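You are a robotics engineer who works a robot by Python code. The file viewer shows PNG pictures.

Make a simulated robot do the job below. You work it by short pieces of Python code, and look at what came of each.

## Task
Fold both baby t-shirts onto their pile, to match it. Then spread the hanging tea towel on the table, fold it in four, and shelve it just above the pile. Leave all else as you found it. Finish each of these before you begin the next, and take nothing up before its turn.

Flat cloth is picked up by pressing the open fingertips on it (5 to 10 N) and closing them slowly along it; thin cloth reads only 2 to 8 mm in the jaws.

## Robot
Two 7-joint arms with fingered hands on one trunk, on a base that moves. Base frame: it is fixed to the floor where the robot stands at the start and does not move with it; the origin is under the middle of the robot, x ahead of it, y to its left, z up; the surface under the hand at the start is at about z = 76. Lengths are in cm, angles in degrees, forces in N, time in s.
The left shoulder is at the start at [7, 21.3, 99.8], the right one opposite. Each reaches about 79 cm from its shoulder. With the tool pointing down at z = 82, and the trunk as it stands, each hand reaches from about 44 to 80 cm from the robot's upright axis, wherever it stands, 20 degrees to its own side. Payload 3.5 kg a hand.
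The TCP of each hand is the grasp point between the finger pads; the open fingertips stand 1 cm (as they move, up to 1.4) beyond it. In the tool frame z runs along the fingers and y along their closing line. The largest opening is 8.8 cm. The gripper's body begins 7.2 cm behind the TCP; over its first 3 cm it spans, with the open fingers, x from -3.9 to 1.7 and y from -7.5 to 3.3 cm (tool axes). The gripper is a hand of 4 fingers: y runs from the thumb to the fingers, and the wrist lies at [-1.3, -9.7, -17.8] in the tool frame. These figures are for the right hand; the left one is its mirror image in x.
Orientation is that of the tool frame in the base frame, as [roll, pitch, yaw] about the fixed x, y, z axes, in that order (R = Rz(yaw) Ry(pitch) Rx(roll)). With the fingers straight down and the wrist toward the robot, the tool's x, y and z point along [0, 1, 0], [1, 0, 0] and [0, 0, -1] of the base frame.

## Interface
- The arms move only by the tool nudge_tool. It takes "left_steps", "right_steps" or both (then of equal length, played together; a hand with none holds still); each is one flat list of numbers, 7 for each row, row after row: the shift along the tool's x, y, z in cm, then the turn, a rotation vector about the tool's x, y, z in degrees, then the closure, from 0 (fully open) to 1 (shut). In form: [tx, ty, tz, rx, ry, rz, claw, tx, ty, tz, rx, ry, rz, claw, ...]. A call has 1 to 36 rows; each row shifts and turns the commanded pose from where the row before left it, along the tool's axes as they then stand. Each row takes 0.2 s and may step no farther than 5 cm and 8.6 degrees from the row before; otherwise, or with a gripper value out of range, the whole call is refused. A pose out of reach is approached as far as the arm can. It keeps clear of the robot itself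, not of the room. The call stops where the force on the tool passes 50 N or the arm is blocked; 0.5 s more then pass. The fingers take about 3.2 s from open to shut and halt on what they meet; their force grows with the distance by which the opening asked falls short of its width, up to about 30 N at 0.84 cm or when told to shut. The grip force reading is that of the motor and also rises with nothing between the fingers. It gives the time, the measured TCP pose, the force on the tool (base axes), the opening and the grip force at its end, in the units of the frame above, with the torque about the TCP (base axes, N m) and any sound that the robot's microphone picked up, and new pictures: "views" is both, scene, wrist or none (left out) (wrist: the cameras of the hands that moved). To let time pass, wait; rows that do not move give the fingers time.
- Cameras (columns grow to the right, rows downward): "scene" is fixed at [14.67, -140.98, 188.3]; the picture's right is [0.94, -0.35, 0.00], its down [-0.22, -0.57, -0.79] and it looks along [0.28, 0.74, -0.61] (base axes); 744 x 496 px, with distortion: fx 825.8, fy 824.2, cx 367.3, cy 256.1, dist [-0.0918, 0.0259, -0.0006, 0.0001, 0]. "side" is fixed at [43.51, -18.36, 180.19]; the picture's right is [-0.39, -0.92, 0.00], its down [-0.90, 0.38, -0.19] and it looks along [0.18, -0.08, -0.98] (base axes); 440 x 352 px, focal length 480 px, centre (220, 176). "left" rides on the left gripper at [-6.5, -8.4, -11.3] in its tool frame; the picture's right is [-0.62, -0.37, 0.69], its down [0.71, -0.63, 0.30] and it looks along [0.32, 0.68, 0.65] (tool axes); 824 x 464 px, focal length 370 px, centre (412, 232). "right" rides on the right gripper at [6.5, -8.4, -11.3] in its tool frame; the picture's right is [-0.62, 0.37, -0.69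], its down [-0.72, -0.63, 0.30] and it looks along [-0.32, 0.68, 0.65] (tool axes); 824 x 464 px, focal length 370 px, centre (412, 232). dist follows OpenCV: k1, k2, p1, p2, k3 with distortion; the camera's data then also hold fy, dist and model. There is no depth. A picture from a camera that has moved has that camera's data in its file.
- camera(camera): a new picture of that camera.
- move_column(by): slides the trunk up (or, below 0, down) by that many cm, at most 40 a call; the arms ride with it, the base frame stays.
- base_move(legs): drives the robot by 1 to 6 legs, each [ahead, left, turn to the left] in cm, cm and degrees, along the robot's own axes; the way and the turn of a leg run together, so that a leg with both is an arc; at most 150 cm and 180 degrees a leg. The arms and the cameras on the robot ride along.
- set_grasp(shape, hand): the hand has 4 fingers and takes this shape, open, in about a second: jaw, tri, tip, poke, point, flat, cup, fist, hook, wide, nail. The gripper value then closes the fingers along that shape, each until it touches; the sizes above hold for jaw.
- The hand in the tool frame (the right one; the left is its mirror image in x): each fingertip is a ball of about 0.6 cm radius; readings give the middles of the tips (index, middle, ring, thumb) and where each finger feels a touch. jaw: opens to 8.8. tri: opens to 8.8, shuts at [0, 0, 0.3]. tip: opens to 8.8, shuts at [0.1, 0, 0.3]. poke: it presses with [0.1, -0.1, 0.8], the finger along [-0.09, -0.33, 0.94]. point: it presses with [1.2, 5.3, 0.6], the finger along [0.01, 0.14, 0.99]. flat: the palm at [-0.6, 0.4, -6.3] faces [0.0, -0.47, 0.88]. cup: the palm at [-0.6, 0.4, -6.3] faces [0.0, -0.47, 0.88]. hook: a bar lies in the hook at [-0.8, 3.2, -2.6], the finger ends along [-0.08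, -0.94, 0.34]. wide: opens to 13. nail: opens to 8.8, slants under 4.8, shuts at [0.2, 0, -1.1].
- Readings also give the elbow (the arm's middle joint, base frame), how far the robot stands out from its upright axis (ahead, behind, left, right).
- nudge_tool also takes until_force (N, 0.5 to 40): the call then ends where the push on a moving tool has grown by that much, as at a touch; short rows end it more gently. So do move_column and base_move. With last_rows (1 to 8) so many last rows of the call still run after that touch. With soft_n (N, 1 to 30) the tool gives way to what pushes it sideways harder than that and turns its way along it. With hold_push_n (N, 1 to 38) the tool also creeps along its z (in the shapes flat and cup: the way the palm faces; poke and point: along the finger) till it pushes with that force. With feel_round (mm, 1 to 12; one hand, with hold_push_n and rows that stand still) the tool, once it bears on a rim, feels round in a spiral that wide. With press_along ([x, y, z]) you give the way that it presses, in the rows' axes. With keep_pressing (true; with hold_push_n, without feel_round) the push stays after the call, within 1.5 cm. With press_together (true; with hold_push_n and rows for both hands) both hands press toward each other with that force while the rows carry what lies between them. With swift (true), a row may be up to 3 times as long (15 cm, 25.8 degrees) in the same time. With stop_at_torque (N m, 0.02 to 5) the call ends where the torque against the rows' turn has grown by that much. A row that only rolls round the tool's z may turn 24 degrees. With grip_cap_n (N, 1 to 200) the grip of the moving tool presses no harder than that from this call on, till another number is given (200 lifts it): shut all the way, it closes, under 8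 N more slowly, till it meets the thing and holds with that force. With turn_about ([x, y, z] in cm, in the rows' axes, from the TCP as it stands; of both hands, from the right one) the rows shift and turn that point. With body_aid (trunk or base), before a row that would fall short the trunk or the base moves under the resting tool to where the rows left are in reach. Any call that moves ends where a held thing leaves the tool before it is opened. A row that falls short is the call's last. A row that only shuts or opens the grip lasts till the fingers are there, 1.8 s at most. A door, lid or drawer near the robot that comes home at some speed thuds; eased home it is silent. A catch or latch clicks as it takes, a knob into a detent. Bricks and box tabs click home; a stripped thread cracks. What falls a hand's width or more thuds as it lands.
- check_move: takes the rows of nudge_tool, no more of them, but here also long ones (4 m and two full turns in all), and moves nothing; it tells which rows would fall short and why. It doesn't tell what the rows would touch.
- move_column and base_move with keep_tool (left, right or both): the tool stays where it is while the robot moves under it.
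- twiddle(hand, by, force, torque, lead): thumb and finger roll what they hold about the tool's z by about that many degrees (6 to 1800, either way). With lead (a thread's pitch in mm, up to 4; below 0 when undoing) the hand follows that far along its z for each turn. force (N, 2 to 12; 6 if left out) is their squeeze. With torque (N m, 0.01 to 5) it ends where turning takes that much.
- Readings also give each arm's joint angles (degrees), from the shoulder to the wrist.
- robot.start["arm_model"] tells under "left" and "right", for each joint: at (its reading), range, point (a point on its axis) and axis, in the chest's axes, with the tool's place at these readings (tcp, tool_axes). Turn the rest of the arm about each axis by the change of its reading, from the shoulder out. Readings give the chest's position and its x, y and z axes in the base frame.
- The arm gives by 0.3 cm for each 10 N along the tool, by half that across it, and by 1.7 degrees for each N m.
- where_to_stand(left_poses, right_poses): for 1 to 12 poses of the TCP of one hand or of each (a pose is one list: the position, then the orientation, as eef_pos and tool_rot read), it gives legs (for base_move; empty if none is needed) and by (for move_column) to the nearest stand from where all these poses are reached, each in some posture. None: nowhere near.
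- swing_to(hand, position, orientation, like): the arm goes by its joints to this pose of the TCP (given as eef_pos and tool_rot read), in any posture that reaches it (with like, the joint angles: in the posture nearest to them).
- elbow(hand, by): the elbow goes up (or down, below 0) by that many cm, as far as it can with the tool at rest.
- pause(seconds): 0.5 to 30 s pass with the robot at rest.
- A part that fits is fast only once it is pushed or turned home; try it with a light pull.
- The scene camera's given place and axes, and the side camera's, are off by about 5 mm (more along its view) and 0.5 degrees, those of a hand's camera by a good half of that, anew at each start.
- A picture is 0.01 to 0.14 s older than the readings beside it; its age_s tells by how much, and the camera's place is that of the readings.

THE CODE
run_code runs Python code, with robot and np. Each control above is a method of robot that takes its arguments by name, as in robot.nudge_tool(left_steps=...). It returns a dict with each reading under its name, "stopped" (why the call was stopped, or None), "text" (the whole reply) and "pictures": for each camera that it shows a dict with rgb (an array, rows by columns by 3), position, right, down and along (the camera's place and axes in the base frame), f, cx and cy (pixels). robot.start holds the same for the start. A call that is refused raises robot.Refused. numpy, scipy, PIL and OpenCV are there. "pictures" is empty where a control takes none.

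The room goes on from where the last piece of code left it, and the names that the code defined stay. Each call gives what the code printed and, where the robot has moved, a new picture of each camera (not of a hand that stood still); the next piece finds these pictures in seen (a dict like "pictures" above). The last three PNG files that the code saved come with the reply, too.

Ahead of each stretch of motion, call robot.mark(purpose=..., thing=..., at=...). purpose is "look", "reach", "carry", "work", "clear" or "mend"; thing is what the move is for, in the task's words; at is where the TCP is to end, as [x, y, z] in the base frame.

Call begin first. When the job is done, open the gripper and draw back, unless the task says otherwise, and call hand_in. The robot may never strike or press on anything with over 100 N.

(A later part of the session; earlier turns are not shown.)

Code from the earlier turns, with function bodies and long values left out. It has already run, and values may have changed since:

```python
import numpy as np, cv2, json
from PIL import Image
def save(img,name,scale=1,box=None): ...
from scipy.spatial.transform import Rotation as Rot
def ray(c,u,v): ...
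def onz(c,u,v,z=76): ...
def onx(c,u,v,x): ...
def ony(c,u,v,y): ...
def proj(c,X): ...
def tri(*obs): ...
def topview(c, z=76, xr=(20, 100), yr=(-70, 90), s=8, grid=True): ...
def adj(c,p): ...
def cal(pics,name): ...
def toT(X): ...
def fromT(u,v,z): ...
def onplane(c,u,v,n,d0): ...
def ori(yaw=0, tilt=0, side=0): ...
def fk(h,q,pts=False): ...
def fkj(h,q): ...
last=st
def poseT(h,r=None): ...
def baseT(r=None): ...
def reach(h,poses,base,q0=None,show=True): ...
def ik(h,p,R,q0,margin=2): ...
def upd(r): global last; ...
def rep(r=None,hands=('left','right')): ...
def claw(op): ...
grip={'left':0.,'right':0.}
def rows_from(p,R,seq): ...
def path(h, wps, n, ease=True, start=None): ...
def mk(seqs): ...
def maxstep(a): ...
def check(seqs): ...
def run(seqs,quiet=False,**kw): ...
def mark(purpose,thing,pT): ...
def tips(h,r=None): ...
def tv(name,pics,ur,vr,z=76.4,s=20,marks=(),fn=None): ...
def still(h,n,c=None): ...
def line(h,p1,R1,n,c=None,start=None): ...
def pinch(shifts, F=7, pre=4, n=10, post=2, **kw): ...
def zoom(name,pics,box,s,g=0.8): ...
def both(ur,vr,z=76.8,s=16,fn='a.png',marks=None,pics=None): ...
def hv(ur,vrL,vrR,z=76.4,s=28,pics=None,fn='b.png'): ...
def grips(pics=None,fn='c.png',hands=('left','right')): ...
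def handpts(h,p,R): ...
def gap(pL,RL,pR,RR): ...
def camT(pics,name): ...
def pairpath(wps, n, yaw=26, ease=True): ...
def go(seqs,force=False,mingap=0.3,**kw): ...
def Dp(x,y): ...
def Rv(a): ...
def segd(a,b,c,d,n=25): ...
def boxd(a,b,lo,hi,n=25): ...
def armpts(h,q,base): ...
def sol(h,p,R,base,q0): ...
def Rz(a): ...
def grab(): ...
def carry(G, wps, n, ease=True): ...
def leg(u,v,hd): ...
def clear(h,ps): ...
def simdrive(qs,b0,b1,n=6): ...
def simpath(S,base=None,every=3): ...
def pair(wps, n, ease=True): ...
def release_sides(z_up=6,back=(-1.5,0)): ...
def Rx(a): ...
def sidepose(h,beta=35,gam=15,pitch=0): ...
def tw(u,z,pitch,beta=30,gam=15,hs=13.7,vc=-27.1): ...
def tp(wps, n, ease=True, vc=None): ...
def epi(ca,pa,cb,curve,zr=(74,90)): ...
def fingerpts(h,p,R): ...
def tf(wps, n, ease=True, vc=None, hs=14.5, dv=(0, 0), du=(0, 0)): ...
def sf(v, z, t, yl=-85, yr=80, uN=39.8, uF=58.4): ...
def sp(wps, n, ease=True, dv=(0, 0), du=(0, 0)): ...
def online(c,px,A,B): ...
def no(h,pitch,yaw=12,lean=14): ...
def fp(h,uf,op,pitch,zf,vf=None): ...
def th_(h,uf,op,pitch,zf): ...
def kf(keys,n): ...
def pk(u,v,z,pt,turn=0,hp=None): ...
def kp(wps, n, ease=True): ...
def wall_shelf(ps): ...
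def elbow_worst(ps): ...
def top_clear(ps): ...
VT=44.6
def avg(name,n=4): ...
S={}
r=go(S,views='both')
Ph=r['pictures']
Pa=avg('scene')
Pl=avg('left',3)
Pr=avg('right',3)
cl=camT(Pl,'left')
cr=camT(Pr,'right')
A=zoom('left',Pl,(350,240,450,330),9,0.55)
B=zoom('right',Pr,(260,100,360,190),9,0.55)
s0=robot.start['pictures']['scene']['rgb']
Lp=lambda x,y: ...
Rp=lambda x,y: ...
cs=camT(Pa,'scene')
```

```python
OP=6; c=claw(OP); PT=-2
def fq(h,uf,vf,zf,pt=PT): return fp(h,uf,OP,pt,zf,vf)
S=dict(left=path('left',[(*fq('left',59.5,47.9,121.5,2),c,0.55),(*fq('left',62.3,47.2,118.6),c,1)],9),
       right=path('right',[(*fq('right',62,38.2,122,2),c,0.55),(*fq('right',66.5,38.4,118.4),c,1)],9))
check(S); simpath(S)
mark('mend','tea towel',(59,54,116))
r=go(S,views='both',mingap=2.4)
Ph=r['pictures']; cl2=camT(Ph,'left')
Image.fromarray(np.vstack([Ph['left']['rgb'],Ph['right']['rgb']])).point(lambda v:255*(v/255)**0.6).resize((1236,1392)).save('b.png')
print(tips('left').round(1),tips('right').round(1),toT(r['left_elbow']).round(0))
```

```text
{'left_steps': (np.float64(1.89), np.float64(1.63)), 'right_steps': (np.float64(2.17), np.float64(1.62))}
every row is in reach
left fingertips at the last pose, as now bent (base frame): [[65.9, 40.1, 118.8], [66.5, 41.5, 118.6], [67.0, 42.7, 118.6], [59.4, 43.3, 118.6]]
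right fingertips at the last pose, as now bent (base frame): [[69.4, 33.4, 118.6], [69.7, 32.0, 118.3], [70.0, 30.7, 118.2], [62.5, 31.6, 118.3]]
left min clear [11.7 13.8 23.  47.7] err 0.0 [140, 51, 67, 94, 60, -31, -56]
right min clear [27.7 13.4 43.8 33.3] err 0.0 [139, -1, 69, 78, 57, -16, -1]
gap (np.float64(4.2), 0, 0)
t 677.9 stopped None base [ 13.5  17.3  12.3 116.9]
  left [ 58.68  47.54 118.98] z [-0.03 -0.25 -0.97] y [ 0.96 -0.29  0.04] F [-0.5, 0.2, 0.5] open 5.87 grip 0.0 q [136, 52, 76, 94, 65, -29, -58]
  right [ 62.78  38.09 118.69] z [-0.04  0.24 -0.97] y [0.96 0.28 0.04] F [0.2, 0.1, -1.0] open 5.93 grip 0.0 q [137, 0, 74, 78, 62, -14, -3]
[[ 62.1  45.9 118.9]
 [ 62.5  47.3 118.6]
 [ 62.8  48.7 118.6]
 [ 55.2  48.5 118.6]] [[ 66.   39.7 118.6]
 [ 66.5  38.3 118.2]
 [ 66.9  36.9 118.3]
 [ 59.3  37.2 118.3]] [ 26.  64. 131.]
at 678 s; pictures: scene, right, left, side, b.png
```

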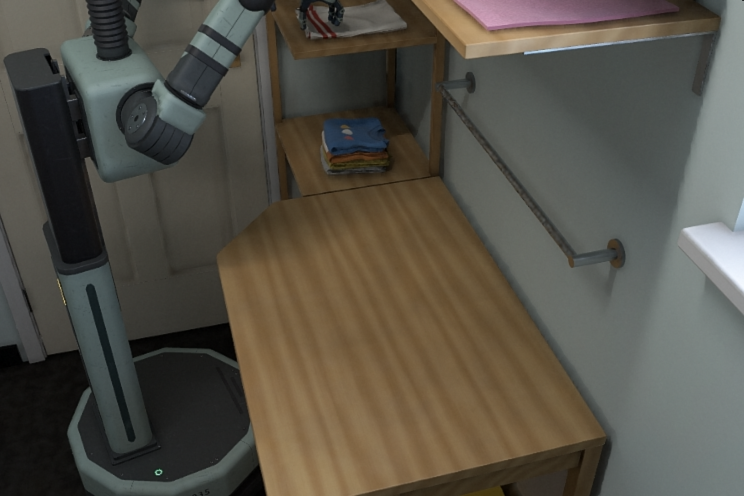

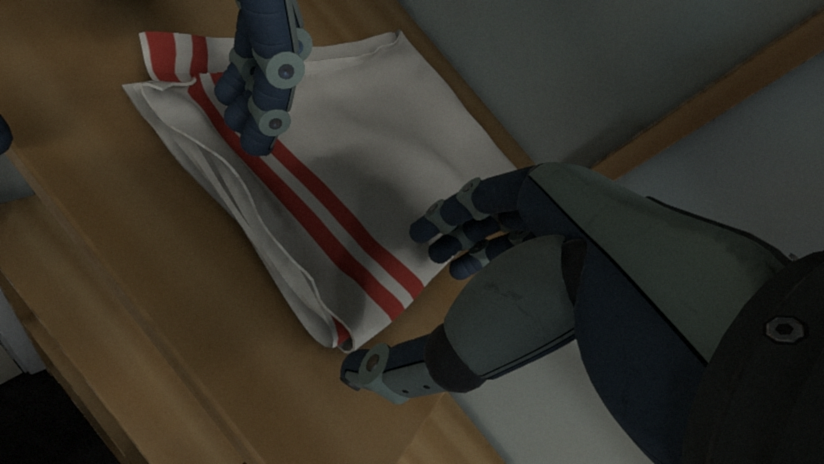

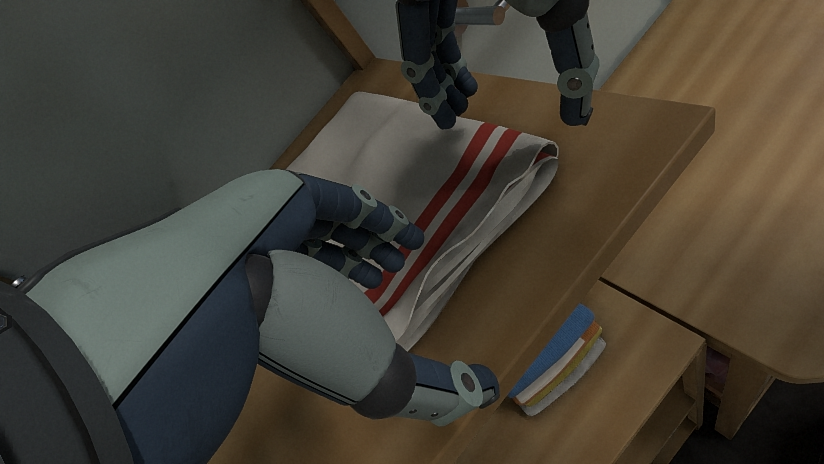

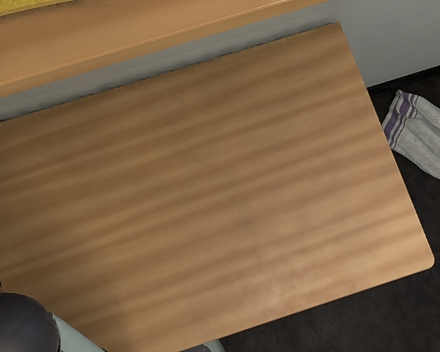

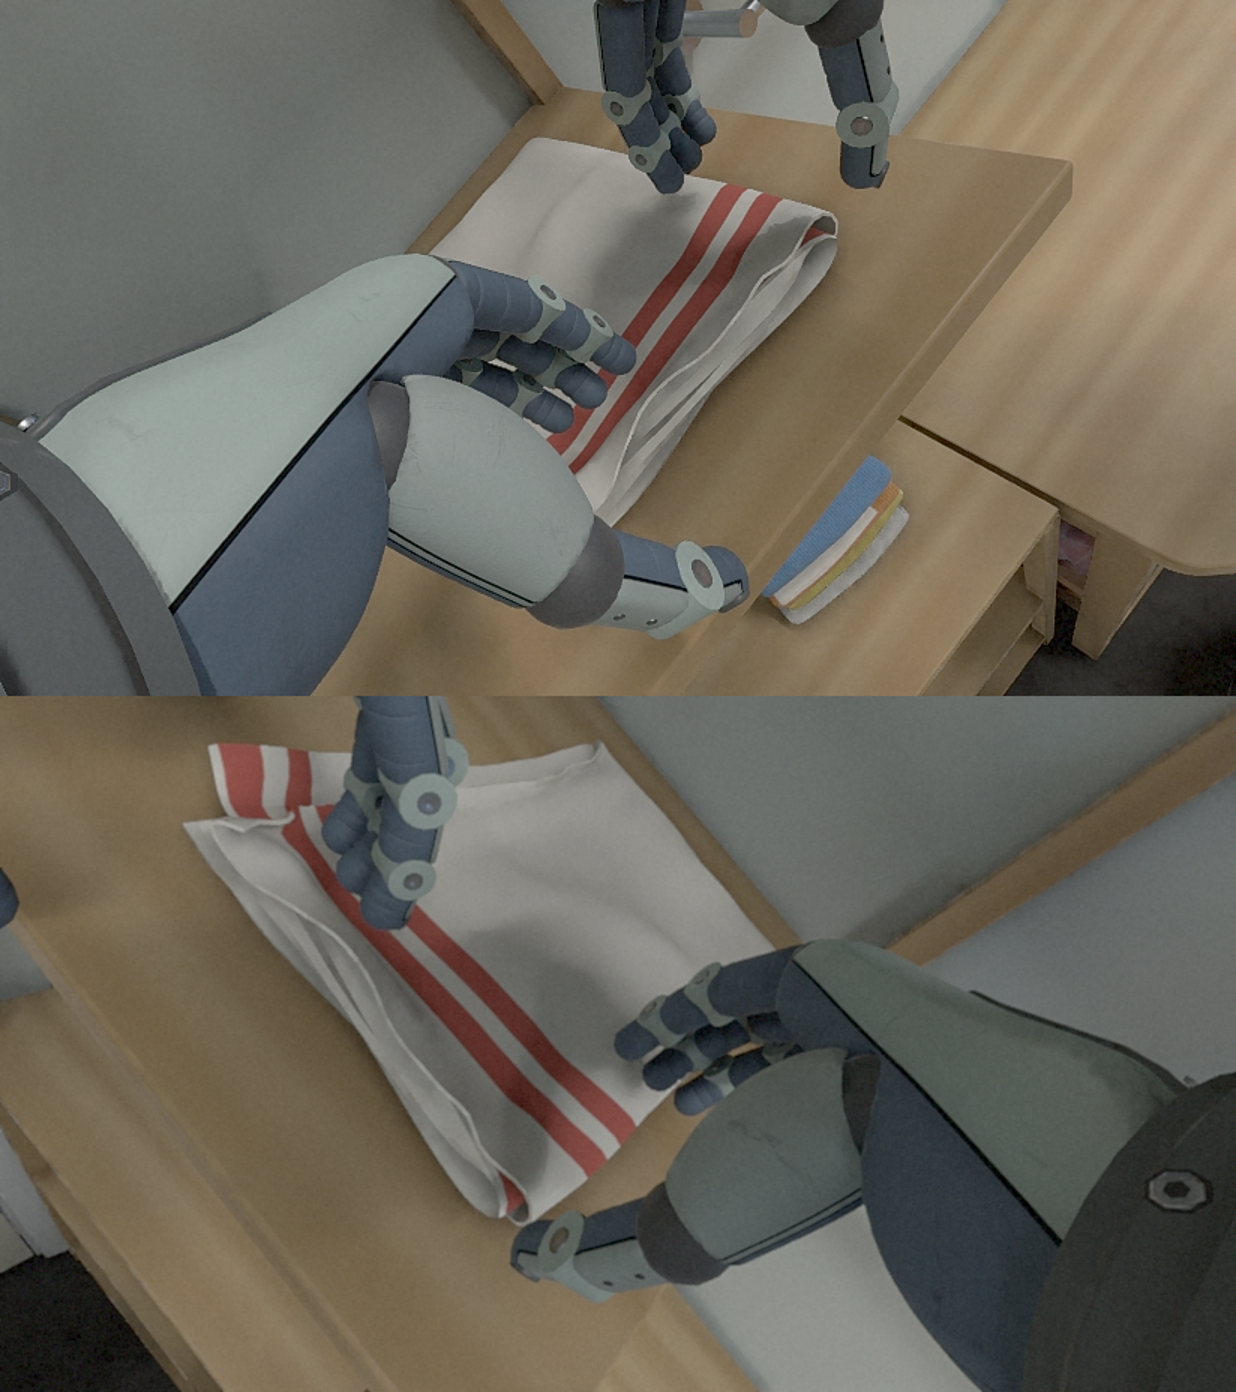

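```python
S=dict(left=path('left',[(*fq('left',61.9,47.0,116.6),c,2),(*fq('left',61.9,47.0,115.45),c,6)],6,ease=False),
       right=path('right',[(*fq('right',66.3,38.5,116.6),c,2),(*fq('right',66.3,38.5,115.3),c,6)],6,ease=False))
r=go(S,views='both',until_force=2.5,mingap=2.4)
Ph=r['pictures']
Image.fromarray(np.vstack([Ph['left']['rgb'],Ph['right']['rgb']])).point(lambda v:255*(v/255)**0.6).resize((1236,1392)).save('b.png')
print(tips('left').round(2),tips('right').round(2))
```

```text
gap (np.float64(4.1), 0, 0)
t 679.8 stopped None base [ 13.5  17.3  12.3 116.9]
  left [ 58.24  47.34 115.77] z [-0.03 -0.24 -0.97] y [ 0.96 -0.28  0.03] F [-0.6, -0.2, 1.2] open 5.87 grip 0.1 q [133, 55, 75, 100, 63, -25, -56]
  right [ 62.61  38.2  115.73] z [-0.03  0.24 -0.97] y [0.96 0.28 0.04] F [0.1, -0.4, 0.8] open 5.93 grip 0.0 q [135, 0, 74, 82, 60, -9, 0]
[[ 61.63  45.77 115.61]
 [ 62.02  47.09 115.33]
 [ 62.35  48.51 115.38]
 [ 54.74  48.28 115.43]] [[ 65.87  39.79 115.65]
 [ 66.3   38.38 115.28]
 [ 66.74  37.01 115.32]
 [ 59.16  37.28 115.35]]
at 680 s; pictures: scene, right, left, side, b.png
```

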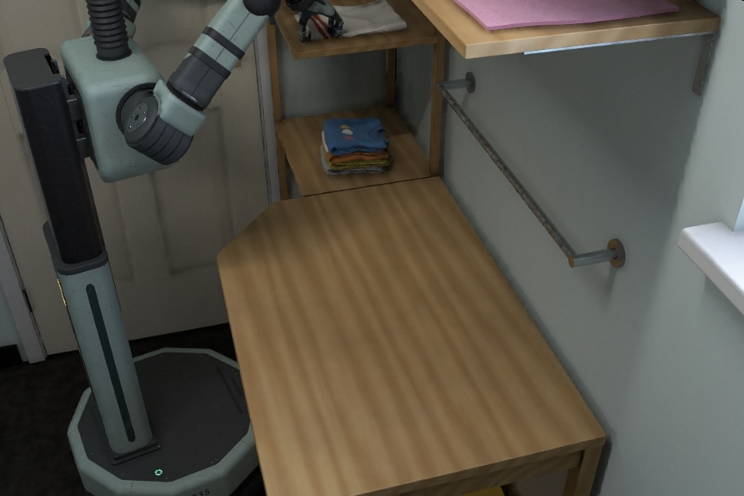

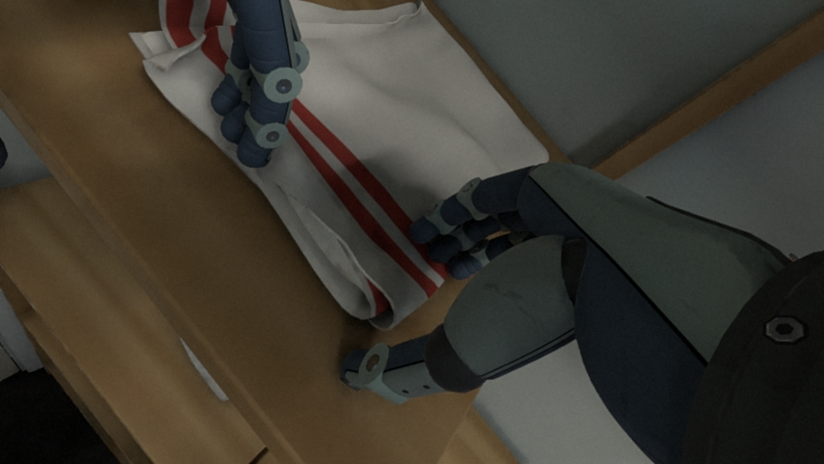

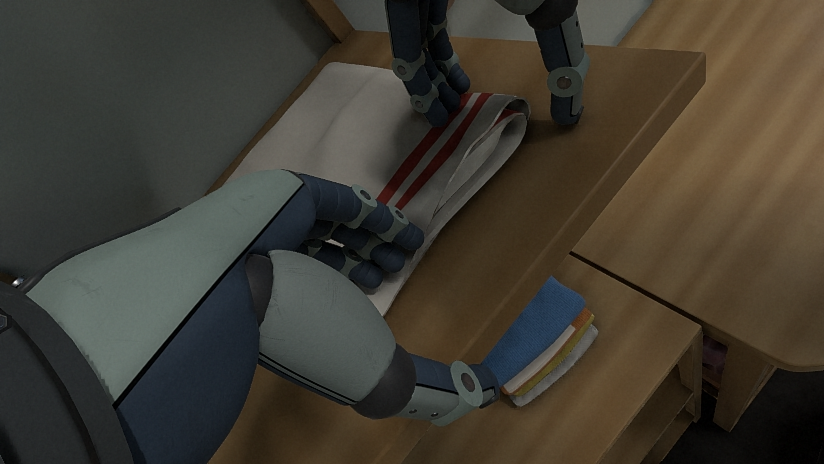

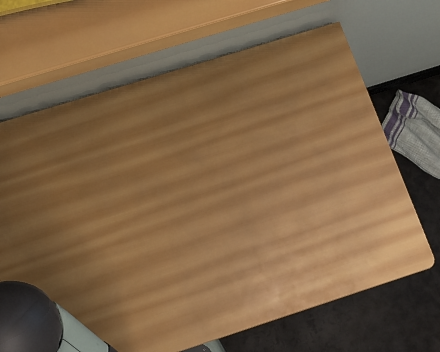

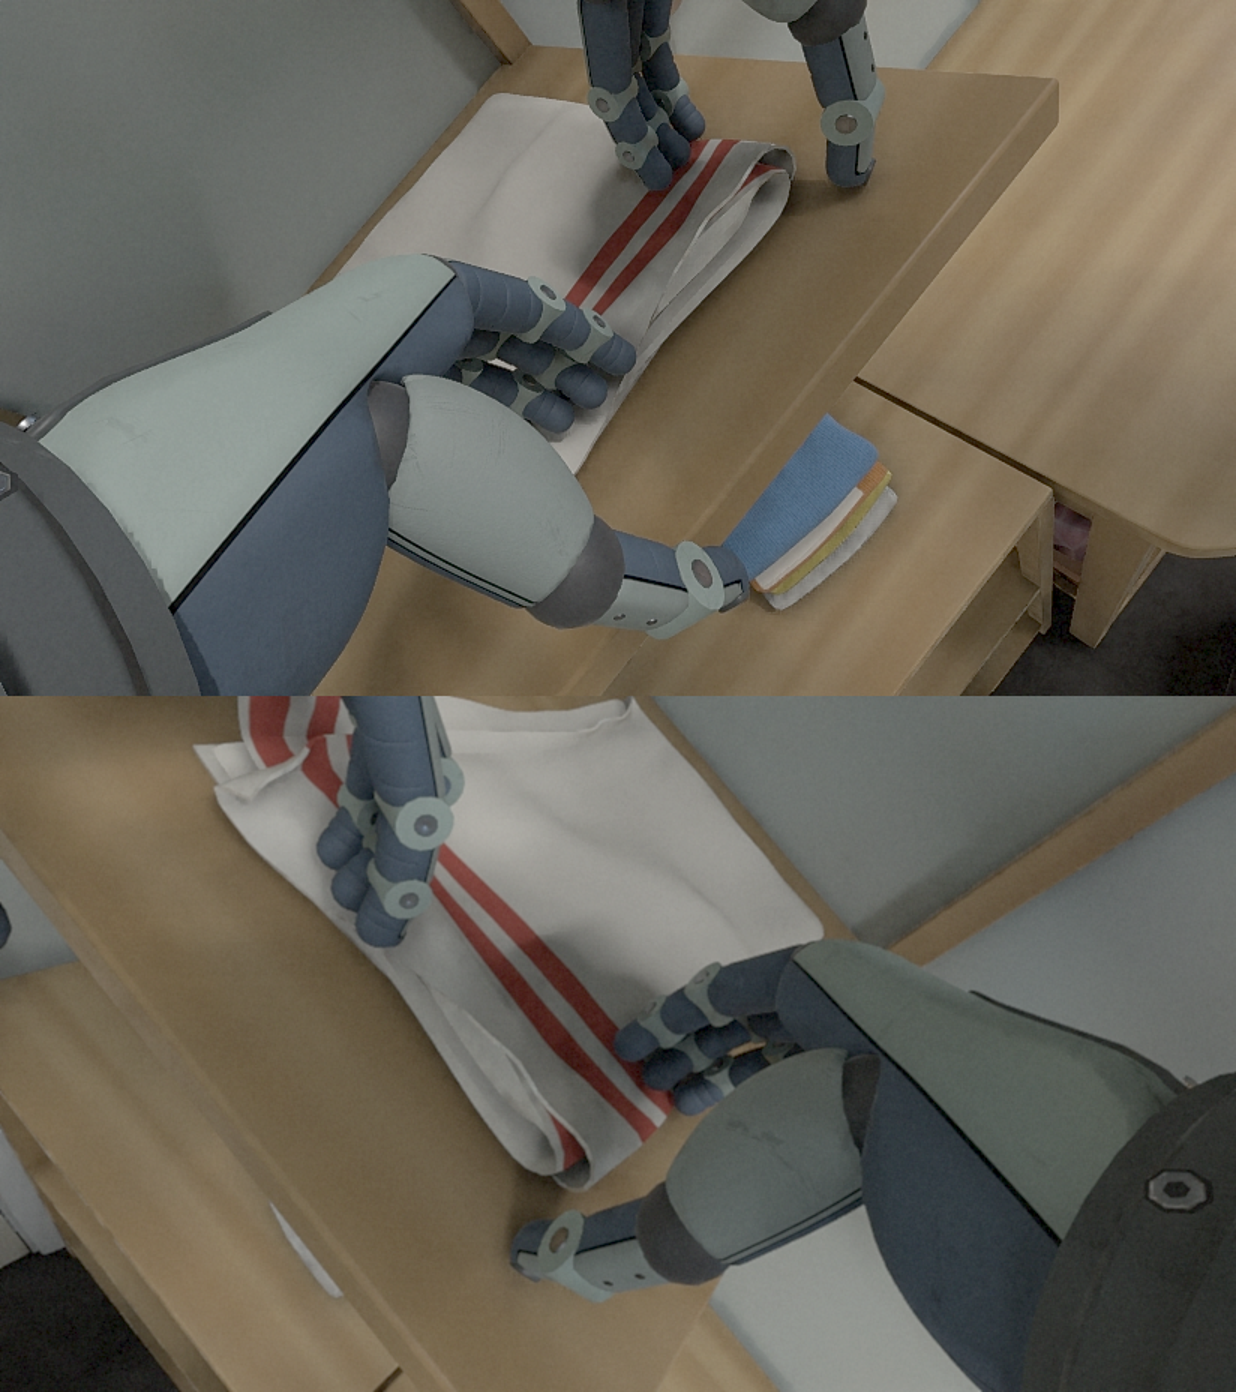

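```python
import inspect
from PIL import Image
for n in ['left','right','scene']:
    r=robot.camera(camera=n)
    Image.fromarray(r['pictures'][n]['rgb']).save(f'/tmp/now_{n}.png')
print(r['text'])
```

```text
taken
at 680 s; pictures: now_left.png, now_right.png, now_scene.png
```

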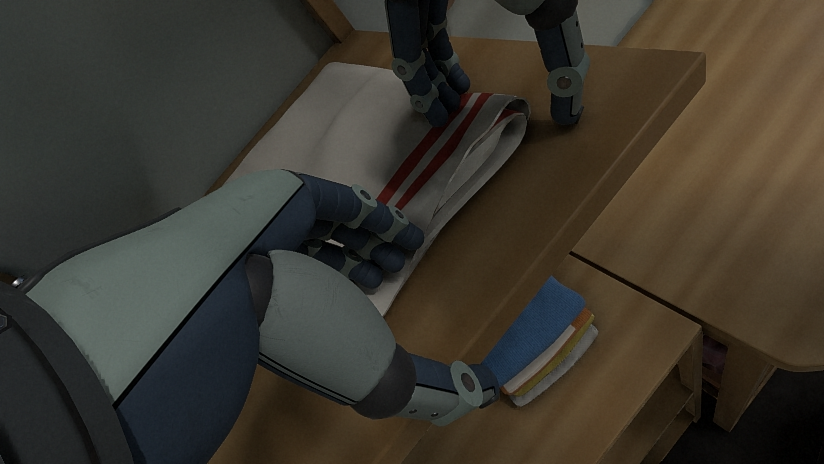

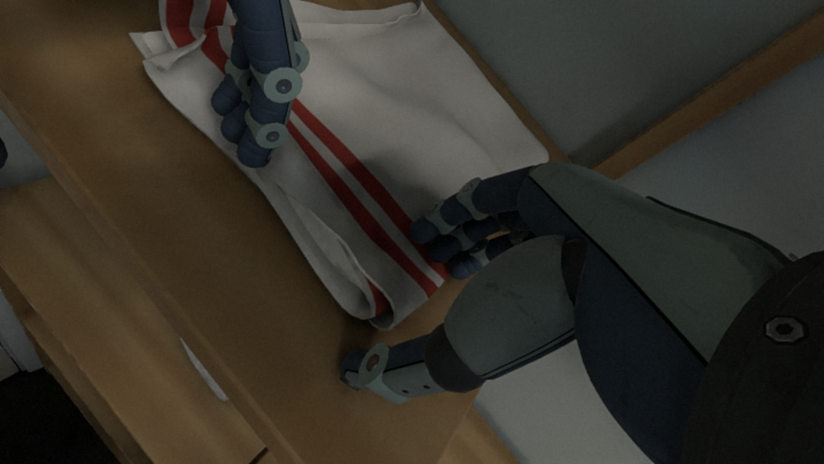

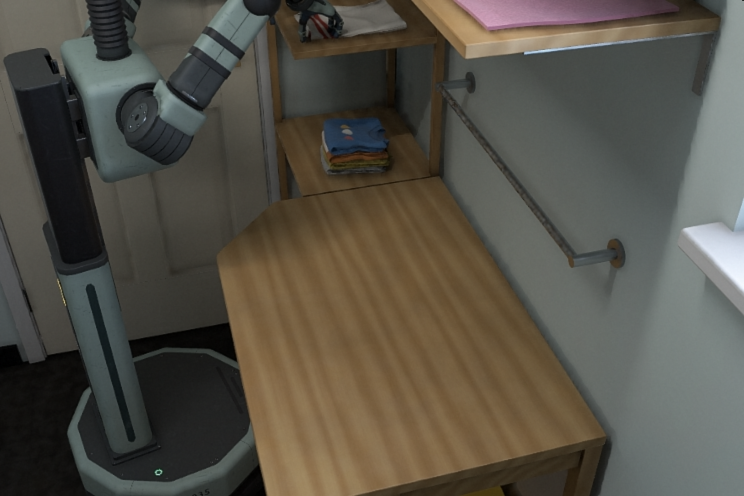

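```python
rep()
print(tips('left').round(2)); print(tips('right').round(2))
print(c, grip, PT, OP)
pl,Rl=fq('left',61.9,54,115.5,-2)
print(pl, poseT('left')[0], np.degrees(Rot.from_matrix(Rl.T@poseT('left')[1]).magnitude()))
```

```text
t 679.8 stopped None base [ 13.5  17.3  12.3 116.9]
  left [ 58.24  47.34 115.77] z [-0.03 -0.24 -0.97] y [ 0.96 -0.28  0.03] F [-0.6, -0.2, 1.2] open 5.87 grip 0.1 q [133, 55, 75, 100, 63, -25, -56]
  right [ 62.61  38.2  115.73] z [-0.03  0.24 -0.97] y [0.96 0.28 0.04] F [0.1, -0.4, 0.8] open 5.93 grip 0.0 q [135, 0, 74, 82, 60, -9, 0]
[[ 61.63  45.77 115.61]
 [ 62.02  47.09 115.33]
 [ 62.35  48.51 115.38]
 [ 54.74  48.28 115.43]]
[[ 65.87  39.79 115.65]
 [ 66.3   38.38 115.28]
 [ 66.74  37.01 115.32]
 [ 59.16  37.28 115.35]]
0.31506849315068497 {'left': 0.31506849315068497, 'right': 0.31506849315068497} -2 6
[ 58.1993297   54.30597147 115.84164421] [ 58.23810558  47.33923065 115.77      ] 0.48628156819194884
at 680 s; pictures: none, as the robot has not moved
```

```python
mark('work','tea towel',pl)
r=go(dict(left=path('left',[(pl,Rl,c,1)],9)),mingap=2.4,until_force=8)
rep()
print(tips('left').round(2))
```

```text
gap (np.float64(4.4), 0, 0)
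t 683.0 stopped None base [ 13.5  17.3  12.3 116.9]
  left [ 58.19  54.34 115.76] z [-0.04 -0.25 -0.97] y [ 0.96 -0.29  0.04] F [-0.3, 0.0, 0.0] open 5.89 grip 0.2 q [135, 58, 69, 89, 65, -32, -71]
t 683.0 stopped None base [ 13.5  17.3  12.3 116.9]
  left [ 58.19  54.34 115.76] z [-0.04 -0.25 -0.97] y [ 0.96 -0.29  0.04] F [-0.3, 0.0, 0.0] open 5.89 grip 0.2 q [135, 58, 69, 89, 65, -32, -71]
  right [ 62.6   38.25 115.74] z [-0.03  0.24 -0.97] y [0.96 0.28 0.04] F [0.5, 0.2, 2.3] open 5.95 grip 0.1 q [135, 0, 74, 82, 60, -9, 0]
[[ 61.58  52.75 115.61]
 [ 61.97  54.07 115.31]
 [ 62.3   55.55 115.33]
 [ 54.7   55.31 115.41]]
at 683 s; pictures: scene, left, side
```

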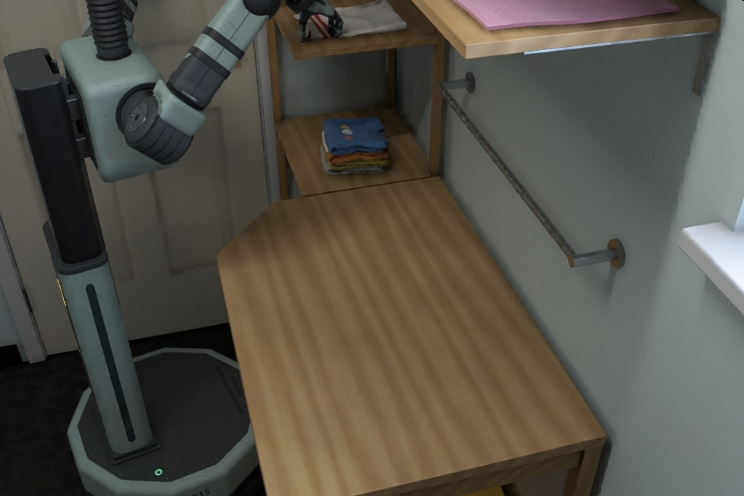

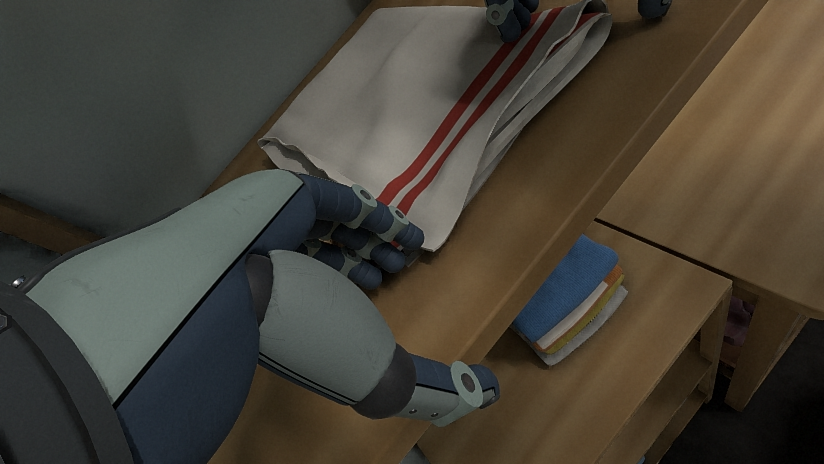

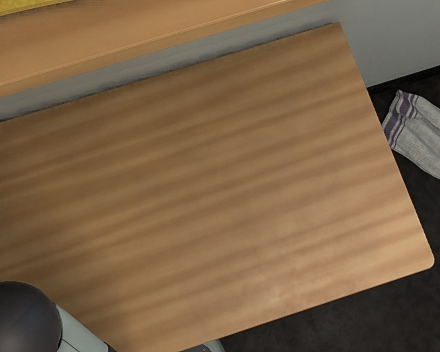

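```python
Pr=avg('right')
zoom('right',Pr,(80,0,560,340),2,0.7).save('/tmp/r.png')
s0=robot.start['pictures']['side']['rgb']; s1=seen['side']['rgb']
Image.fromarray(np.hstack([s0,s1])).save('/tmp/side_cmp.png')
```

```text
at 683 s; pictures: r.png, side_cmp.png
```

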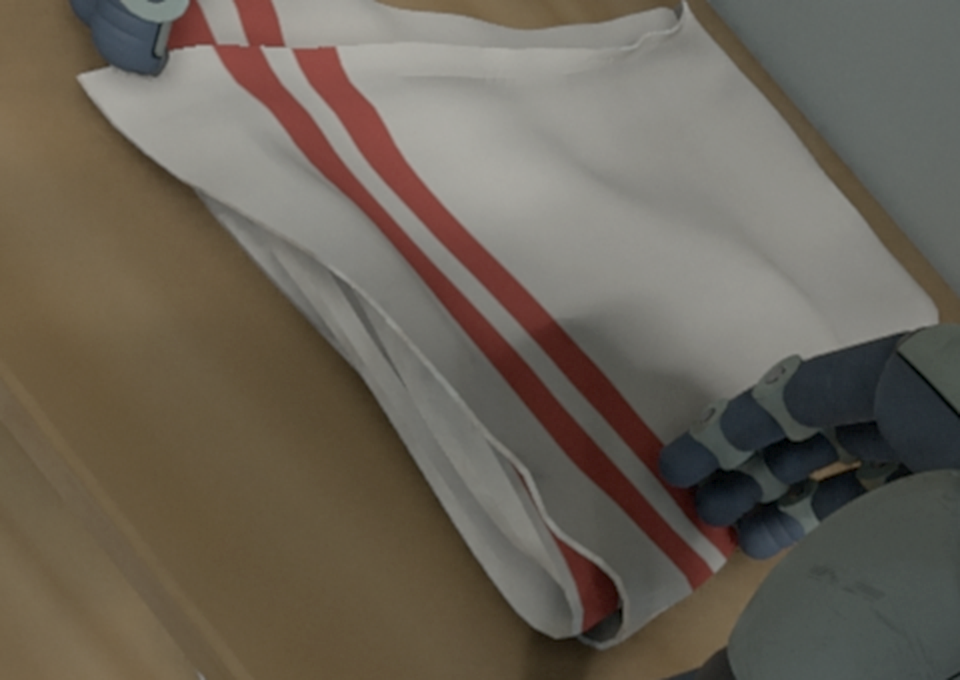

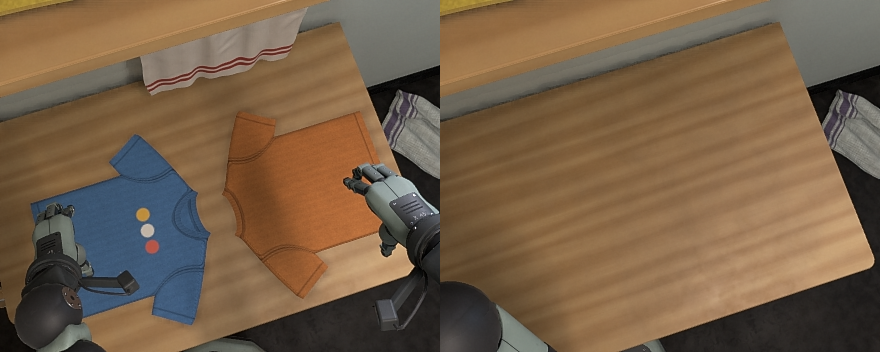

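```python
S={}
E=pk(48,45.5,125,8,3,7.0)
for h in ('left','right'):
    p,R=poseT(h)
    S[h]=path(h,[(p+np.array([-0.1,0,2.0]),R,c,0.25),(p+np.array([-1.5,0,5.0]),R,c,0.5),(E[h][0],E[h][1],0.0,1.0)],10)
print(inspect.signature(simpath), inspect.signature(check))
a=mk(S); print(robot.check_move(**a)['text'], maxstep(a))
print(min(gap(p[0],p[1],q[0],q[1]) for p,q in zip(S['left'],S['right'])))
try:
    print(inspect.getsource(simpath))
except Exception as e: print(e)
print(last['left_elbow'] if 'left_elbow' in last else [k for k in last])
```

```text
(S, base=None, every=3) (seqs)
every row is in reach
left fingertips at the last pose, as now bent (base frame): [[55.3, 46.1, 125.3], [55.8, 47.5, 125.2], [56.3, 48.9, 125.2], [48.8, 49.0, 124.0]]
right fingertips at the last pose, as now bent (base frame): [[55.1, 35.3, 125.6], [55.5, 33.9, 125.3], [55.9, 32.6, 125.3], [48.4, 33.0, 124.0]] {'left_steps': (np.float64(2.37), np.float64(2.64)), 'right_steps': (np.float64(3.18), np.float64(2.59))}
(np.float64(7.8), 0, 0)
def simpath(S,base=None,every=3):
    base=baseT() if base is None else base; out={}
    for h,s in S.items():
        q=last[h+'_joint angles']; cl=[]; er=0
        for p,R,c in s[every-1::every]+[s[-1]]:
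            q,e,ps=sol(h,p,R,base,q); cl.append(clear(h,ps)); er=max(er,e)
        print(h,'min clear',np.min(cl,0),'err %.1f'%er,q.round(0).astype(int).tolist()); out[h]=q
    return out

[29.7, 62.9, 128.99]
at 683 s; pictures: scene, side
```

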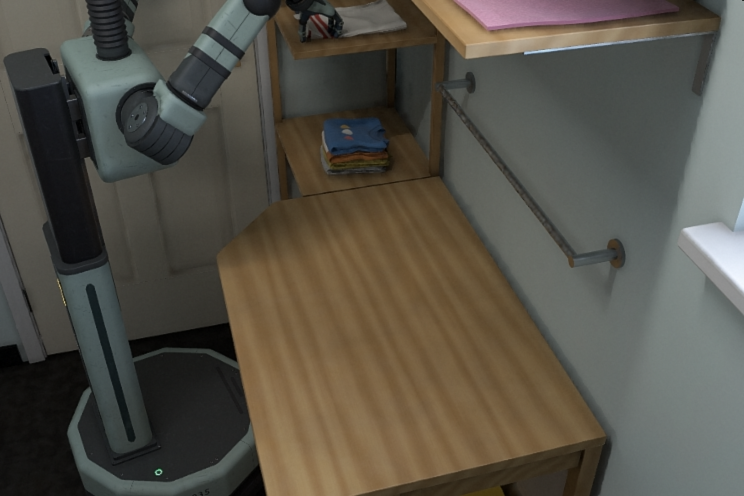

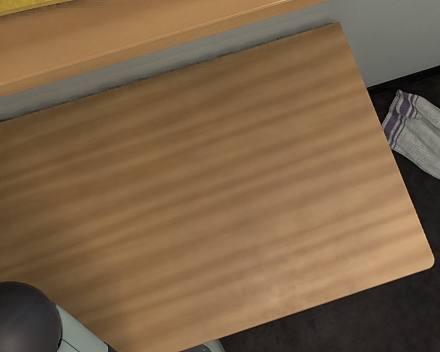

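```python
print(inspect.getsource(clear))
simpath(S,every=1)
print(toT(*last['left_elbow']) if True else None)
E0=pk(49,43.6,125,8,3,6.2)
S0={}
for h in ('left','right'):
    p,R=poseT(h)
    S0[h]=path(h,[(p+np.array([-0.1,0,2.0]),R,c,0.25),(p+np.array([-1.5,0,5.0]),R,c,0.5),(E0[h][0],E0[h][1],0.0,1.0)],10)
simpath(S0,every=1)
for h in ('left','right'):
    q,e,ps=sol(h,*poseT(h),baseT(),last[h+'_joint angles']); print(h,clear(h,ps))
```

```text
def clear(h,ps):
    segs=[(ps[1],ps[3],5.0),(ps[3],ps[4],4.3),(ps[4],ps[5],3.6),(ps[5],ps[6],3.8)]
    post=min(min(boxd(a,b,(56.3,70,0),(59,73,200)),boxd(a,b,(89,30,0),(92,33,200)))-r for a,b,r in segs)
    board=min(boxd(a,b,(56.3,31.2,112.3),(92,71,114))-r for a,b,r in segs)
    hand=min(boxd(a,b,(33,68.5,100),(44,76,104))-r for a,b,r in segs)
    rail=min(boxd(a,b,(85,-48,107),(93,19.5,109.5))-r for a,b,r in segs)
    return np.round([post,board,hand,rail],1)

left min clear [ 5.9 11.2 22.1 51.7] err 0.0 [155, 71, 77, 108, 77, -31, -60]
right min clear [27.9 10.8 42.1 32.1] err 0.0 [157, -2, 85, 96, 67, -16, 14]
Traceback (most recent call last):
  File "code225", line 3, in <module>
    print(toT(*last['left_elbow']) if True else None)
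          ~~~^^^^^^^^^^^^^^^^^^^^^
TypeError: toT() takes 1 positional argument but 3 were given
at 683 s; pictures: none, as the robot has not moved
```

```python
print(toT(last['left_elbow']))
E0=pk(49,43.6,125,8,3,6.2)
S0={}
for h in ('left','right'):
    p,R=poseT(h)
    S0[h]=path(h,[(p+np.array([-0.1,0,2.0]),R,c,0.25),(p+np.array([-1.5,0,5.0]),R,c,0.5),(E0[h][0],E0[h][1],0.0,1.0)],10)
for nm,SS in (('S',S),('S0',S0)):
    simpath(SS,every=1)
    q=last['left_joint angles']
    for p,R,cc in SS['left']:
        q,e,ps=sol('left',p,R,baseT(),q); print(nm,np.round(ps[3],1),np.round(ps[5],1),np.round(ps[6],1),q.round(0))
print(robot.start['arm_model']['left'] if False else [ (j['range']) for j in robot.start['arm_model']['left']['joints']] if 'joints' in robot.start['arm_model']['left'] else robot.start['arm_model']['left'].keys())
```

```text
[ 23.79714033  65.36203877 128.99      ]
left min clear [ 5.9 11.2 22.1 51.7] err 0.0 [155, 71, 77, 108, 77, -31, -60]
right min clear [27.9 10.8 42.1 32.1] err 0.0 [157, -2, 85, 96, 67, -16, 14]
S [ 23.7  65.1 129.9] [ 49.9  62.6 132.8] [ 52.9  60.6 128.6] [138.  56.  64.  88.  62. -34. -70.]
S [ 23.6  64.8 130.6] [ 49.9  62.6 133.4] [ 52.9  60.6 129.3] [140.  55.  62.  87.  61. -35. -69.]
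S [ 23.5  64.4 131.3] [ 49.8  62.6 134.4] [ 52.8  60.6 130.3] [142.  54.  60.  86.  61. -37. -69.]
S [ 23.1  64.  132.1] [ 49.4  62.6 135.8] [ 52.4  60.6 131.7] [145.  53.  59.  85.  62. -39. -69.]
S [ 22.4  63.7 132.8] [ 48.4  62.6 137.3] [ 51.4  60.6 133.2] [148.  53.  57.  85.  63. -41. -69.]
S [ 20.8  64.5 132.2] [ 46.2  62.3 138.2] [ 49.5  60.4 134.2] [150.  56.  60.  89.  65. -38. -67.]
S [ 19.   65.4 131.2] [ 43.6  61.8 138.8] [ 47.   59.9 135. ] [152.  61.  64.  94.  68. -35. -66.]
S [ 17.5  66.2 129.9] [ 40.7  61.2 139.3] [ 44.3  59.3 135.6] [154.  65.  68. 100.  71. -33. -64.]
S [ 16.2  66.9 128.7] [ 38.1  60.6 139.6] [ 41.8  58.8 136. ] [155.  68.  73. 105.  75. -32. -61.]
S [ 15.3  67.3 127.8] [ 36.   60.1 139.7] [ 39.8  58.3 136.2] [156.  71.  77. 108.  77. -31. -60.]
left min clear [ 5.9 11.2 22.1 51.7] err 0.0 [153, 68, 79, 111, 74, -29, -53]
right min clear [27.9 10.8 42.1 32.1] err 0.0 [156, 1, 84, 98, 67, -15, 13]
S0 [ 23.7  65.1 129.9] [ 49.9  62.6 132.8] [ 52.9  60.6 128.6] [138.  56.  64.  88.  62. -34. -70.]
S0 [ 23.6  64.8 130.6] [ 49.9  62.6 133.4] [ 52.9  60.6 129.3] [140.  55.  62.  87.  61. -35. -69.]
S0 [ 23.5  64.4 131.3] [ 49.8  62.6 134.4] [ 52.8  60.6 130.3] [142.  54.  60.  86.  61. -37. -69.]
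S0 [ 23.1  64.  132.1] [ 49.3  62.6 135.8] [ 52.4  60.6 131.7] [145.  53.  59.  85.  62. -39. -69.]
S0 [ 22.4  63.7 132.8] [ 48.4  62.6 137.3] [ 51.4  60.6 133.2] [148.  53.  57.  85.  63. -41. -69.]
S0 [ 20.9  64.5 132.3] [ 46.3  62.1 138.2] [ 49.6  60.2 134.2] [150.  56.  60.  89.  65. -38. -67.]
S0 [ 19.3  65.3 131.3] [ 43.9  61.1 138.8] [ 47.3  59.2 135. ] [152.  60.  65.  95.  67. -35. -64.]
S0 [ 18.   66.  130.3] [ 41.3  59.8 139.3] [ 44.9  57.9 135.6] [153.  64.  70. 101.  70. -32. -60.]
S0 [ 17.   66.6 129.3] [ 38.9  58.5 139.6] [ 42.6  56.6 136. ] [153.  66.  75. 107.  72. -30. -57.]
S0 [ 16.3  66.9 128.7] [ 37.1  57.4 139.7] [ 40.9  55.6 136.2] [153.  68.  79. 111.  74. -29. -53.]
dict_keys(['at', 'range', 'point', 'axis', 'slides', 'tcp', 'tool_axes'])
at 683 s; pictures: none, as the robot has not moved
```

```python
mark('clear','tea towel',E0['left'][0])
r=go(S0,mingap=2.4)
rep()
Pl=avg('left'); Pr=avg('right'); Pa=avg('scene')
zoom('left',Pl,(0,0,824,464),1.4,0.7).save('/tmp/l.png')
zoom('right',Pr,(0,0,824,464),1.4,0.7).save('/tmp/r.png')
zoom('scene',Pa,(250,0,470,200),4.5,0.65).save('/tmp/s.png')
```

```text
gap (np.float64(6.2), 0, 0)
t 685.5 stopped None base [ 13.5  17.3  12.3 117. ]
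  left [ 48.5   49.74 124.87] z [ 0.15 -0.24 -0.96] y [ 0.95 -0.23  0.21] F [-0.4, 0.2, 0.3] open 8.16 grip 0.0 q [155, 69, 78, 112, 73, -30, -53]
  right [ 49.34  37.31 125.08] z [ 0.12  0.25 -0.96] y [0.92 0.34 0.2 ] F [0.4, 0.3, -1.2] open 8.32 grip 0.0 q [154, 1, 88, 98, 71, -13, 12]
t 685.5 stopped None base [ 13.5  17.3  12.3 117. ]
  left [ 48.5   49.74 124.87] z [ 0.15 -0.24 -0.96] y [ 0.95 -0.23  0.21] F [-0.4, 0.2, 0.3] open 8.16 grip 0.0 q [155, 69, 78, 112, 73, -30, -53]
  right [ 49.34  37.31 125.08] z [ 0.12  0.25 -0.96] y [0.92 0.34 0.2 ] F [0.4, 0.3, -1.2] open 8.32 grip 0.0 q [154, 1, 88, 98, 71, -13, 12]
at 687 s; pictures: scene, right, left, side, l.png, r.png, s.png
```

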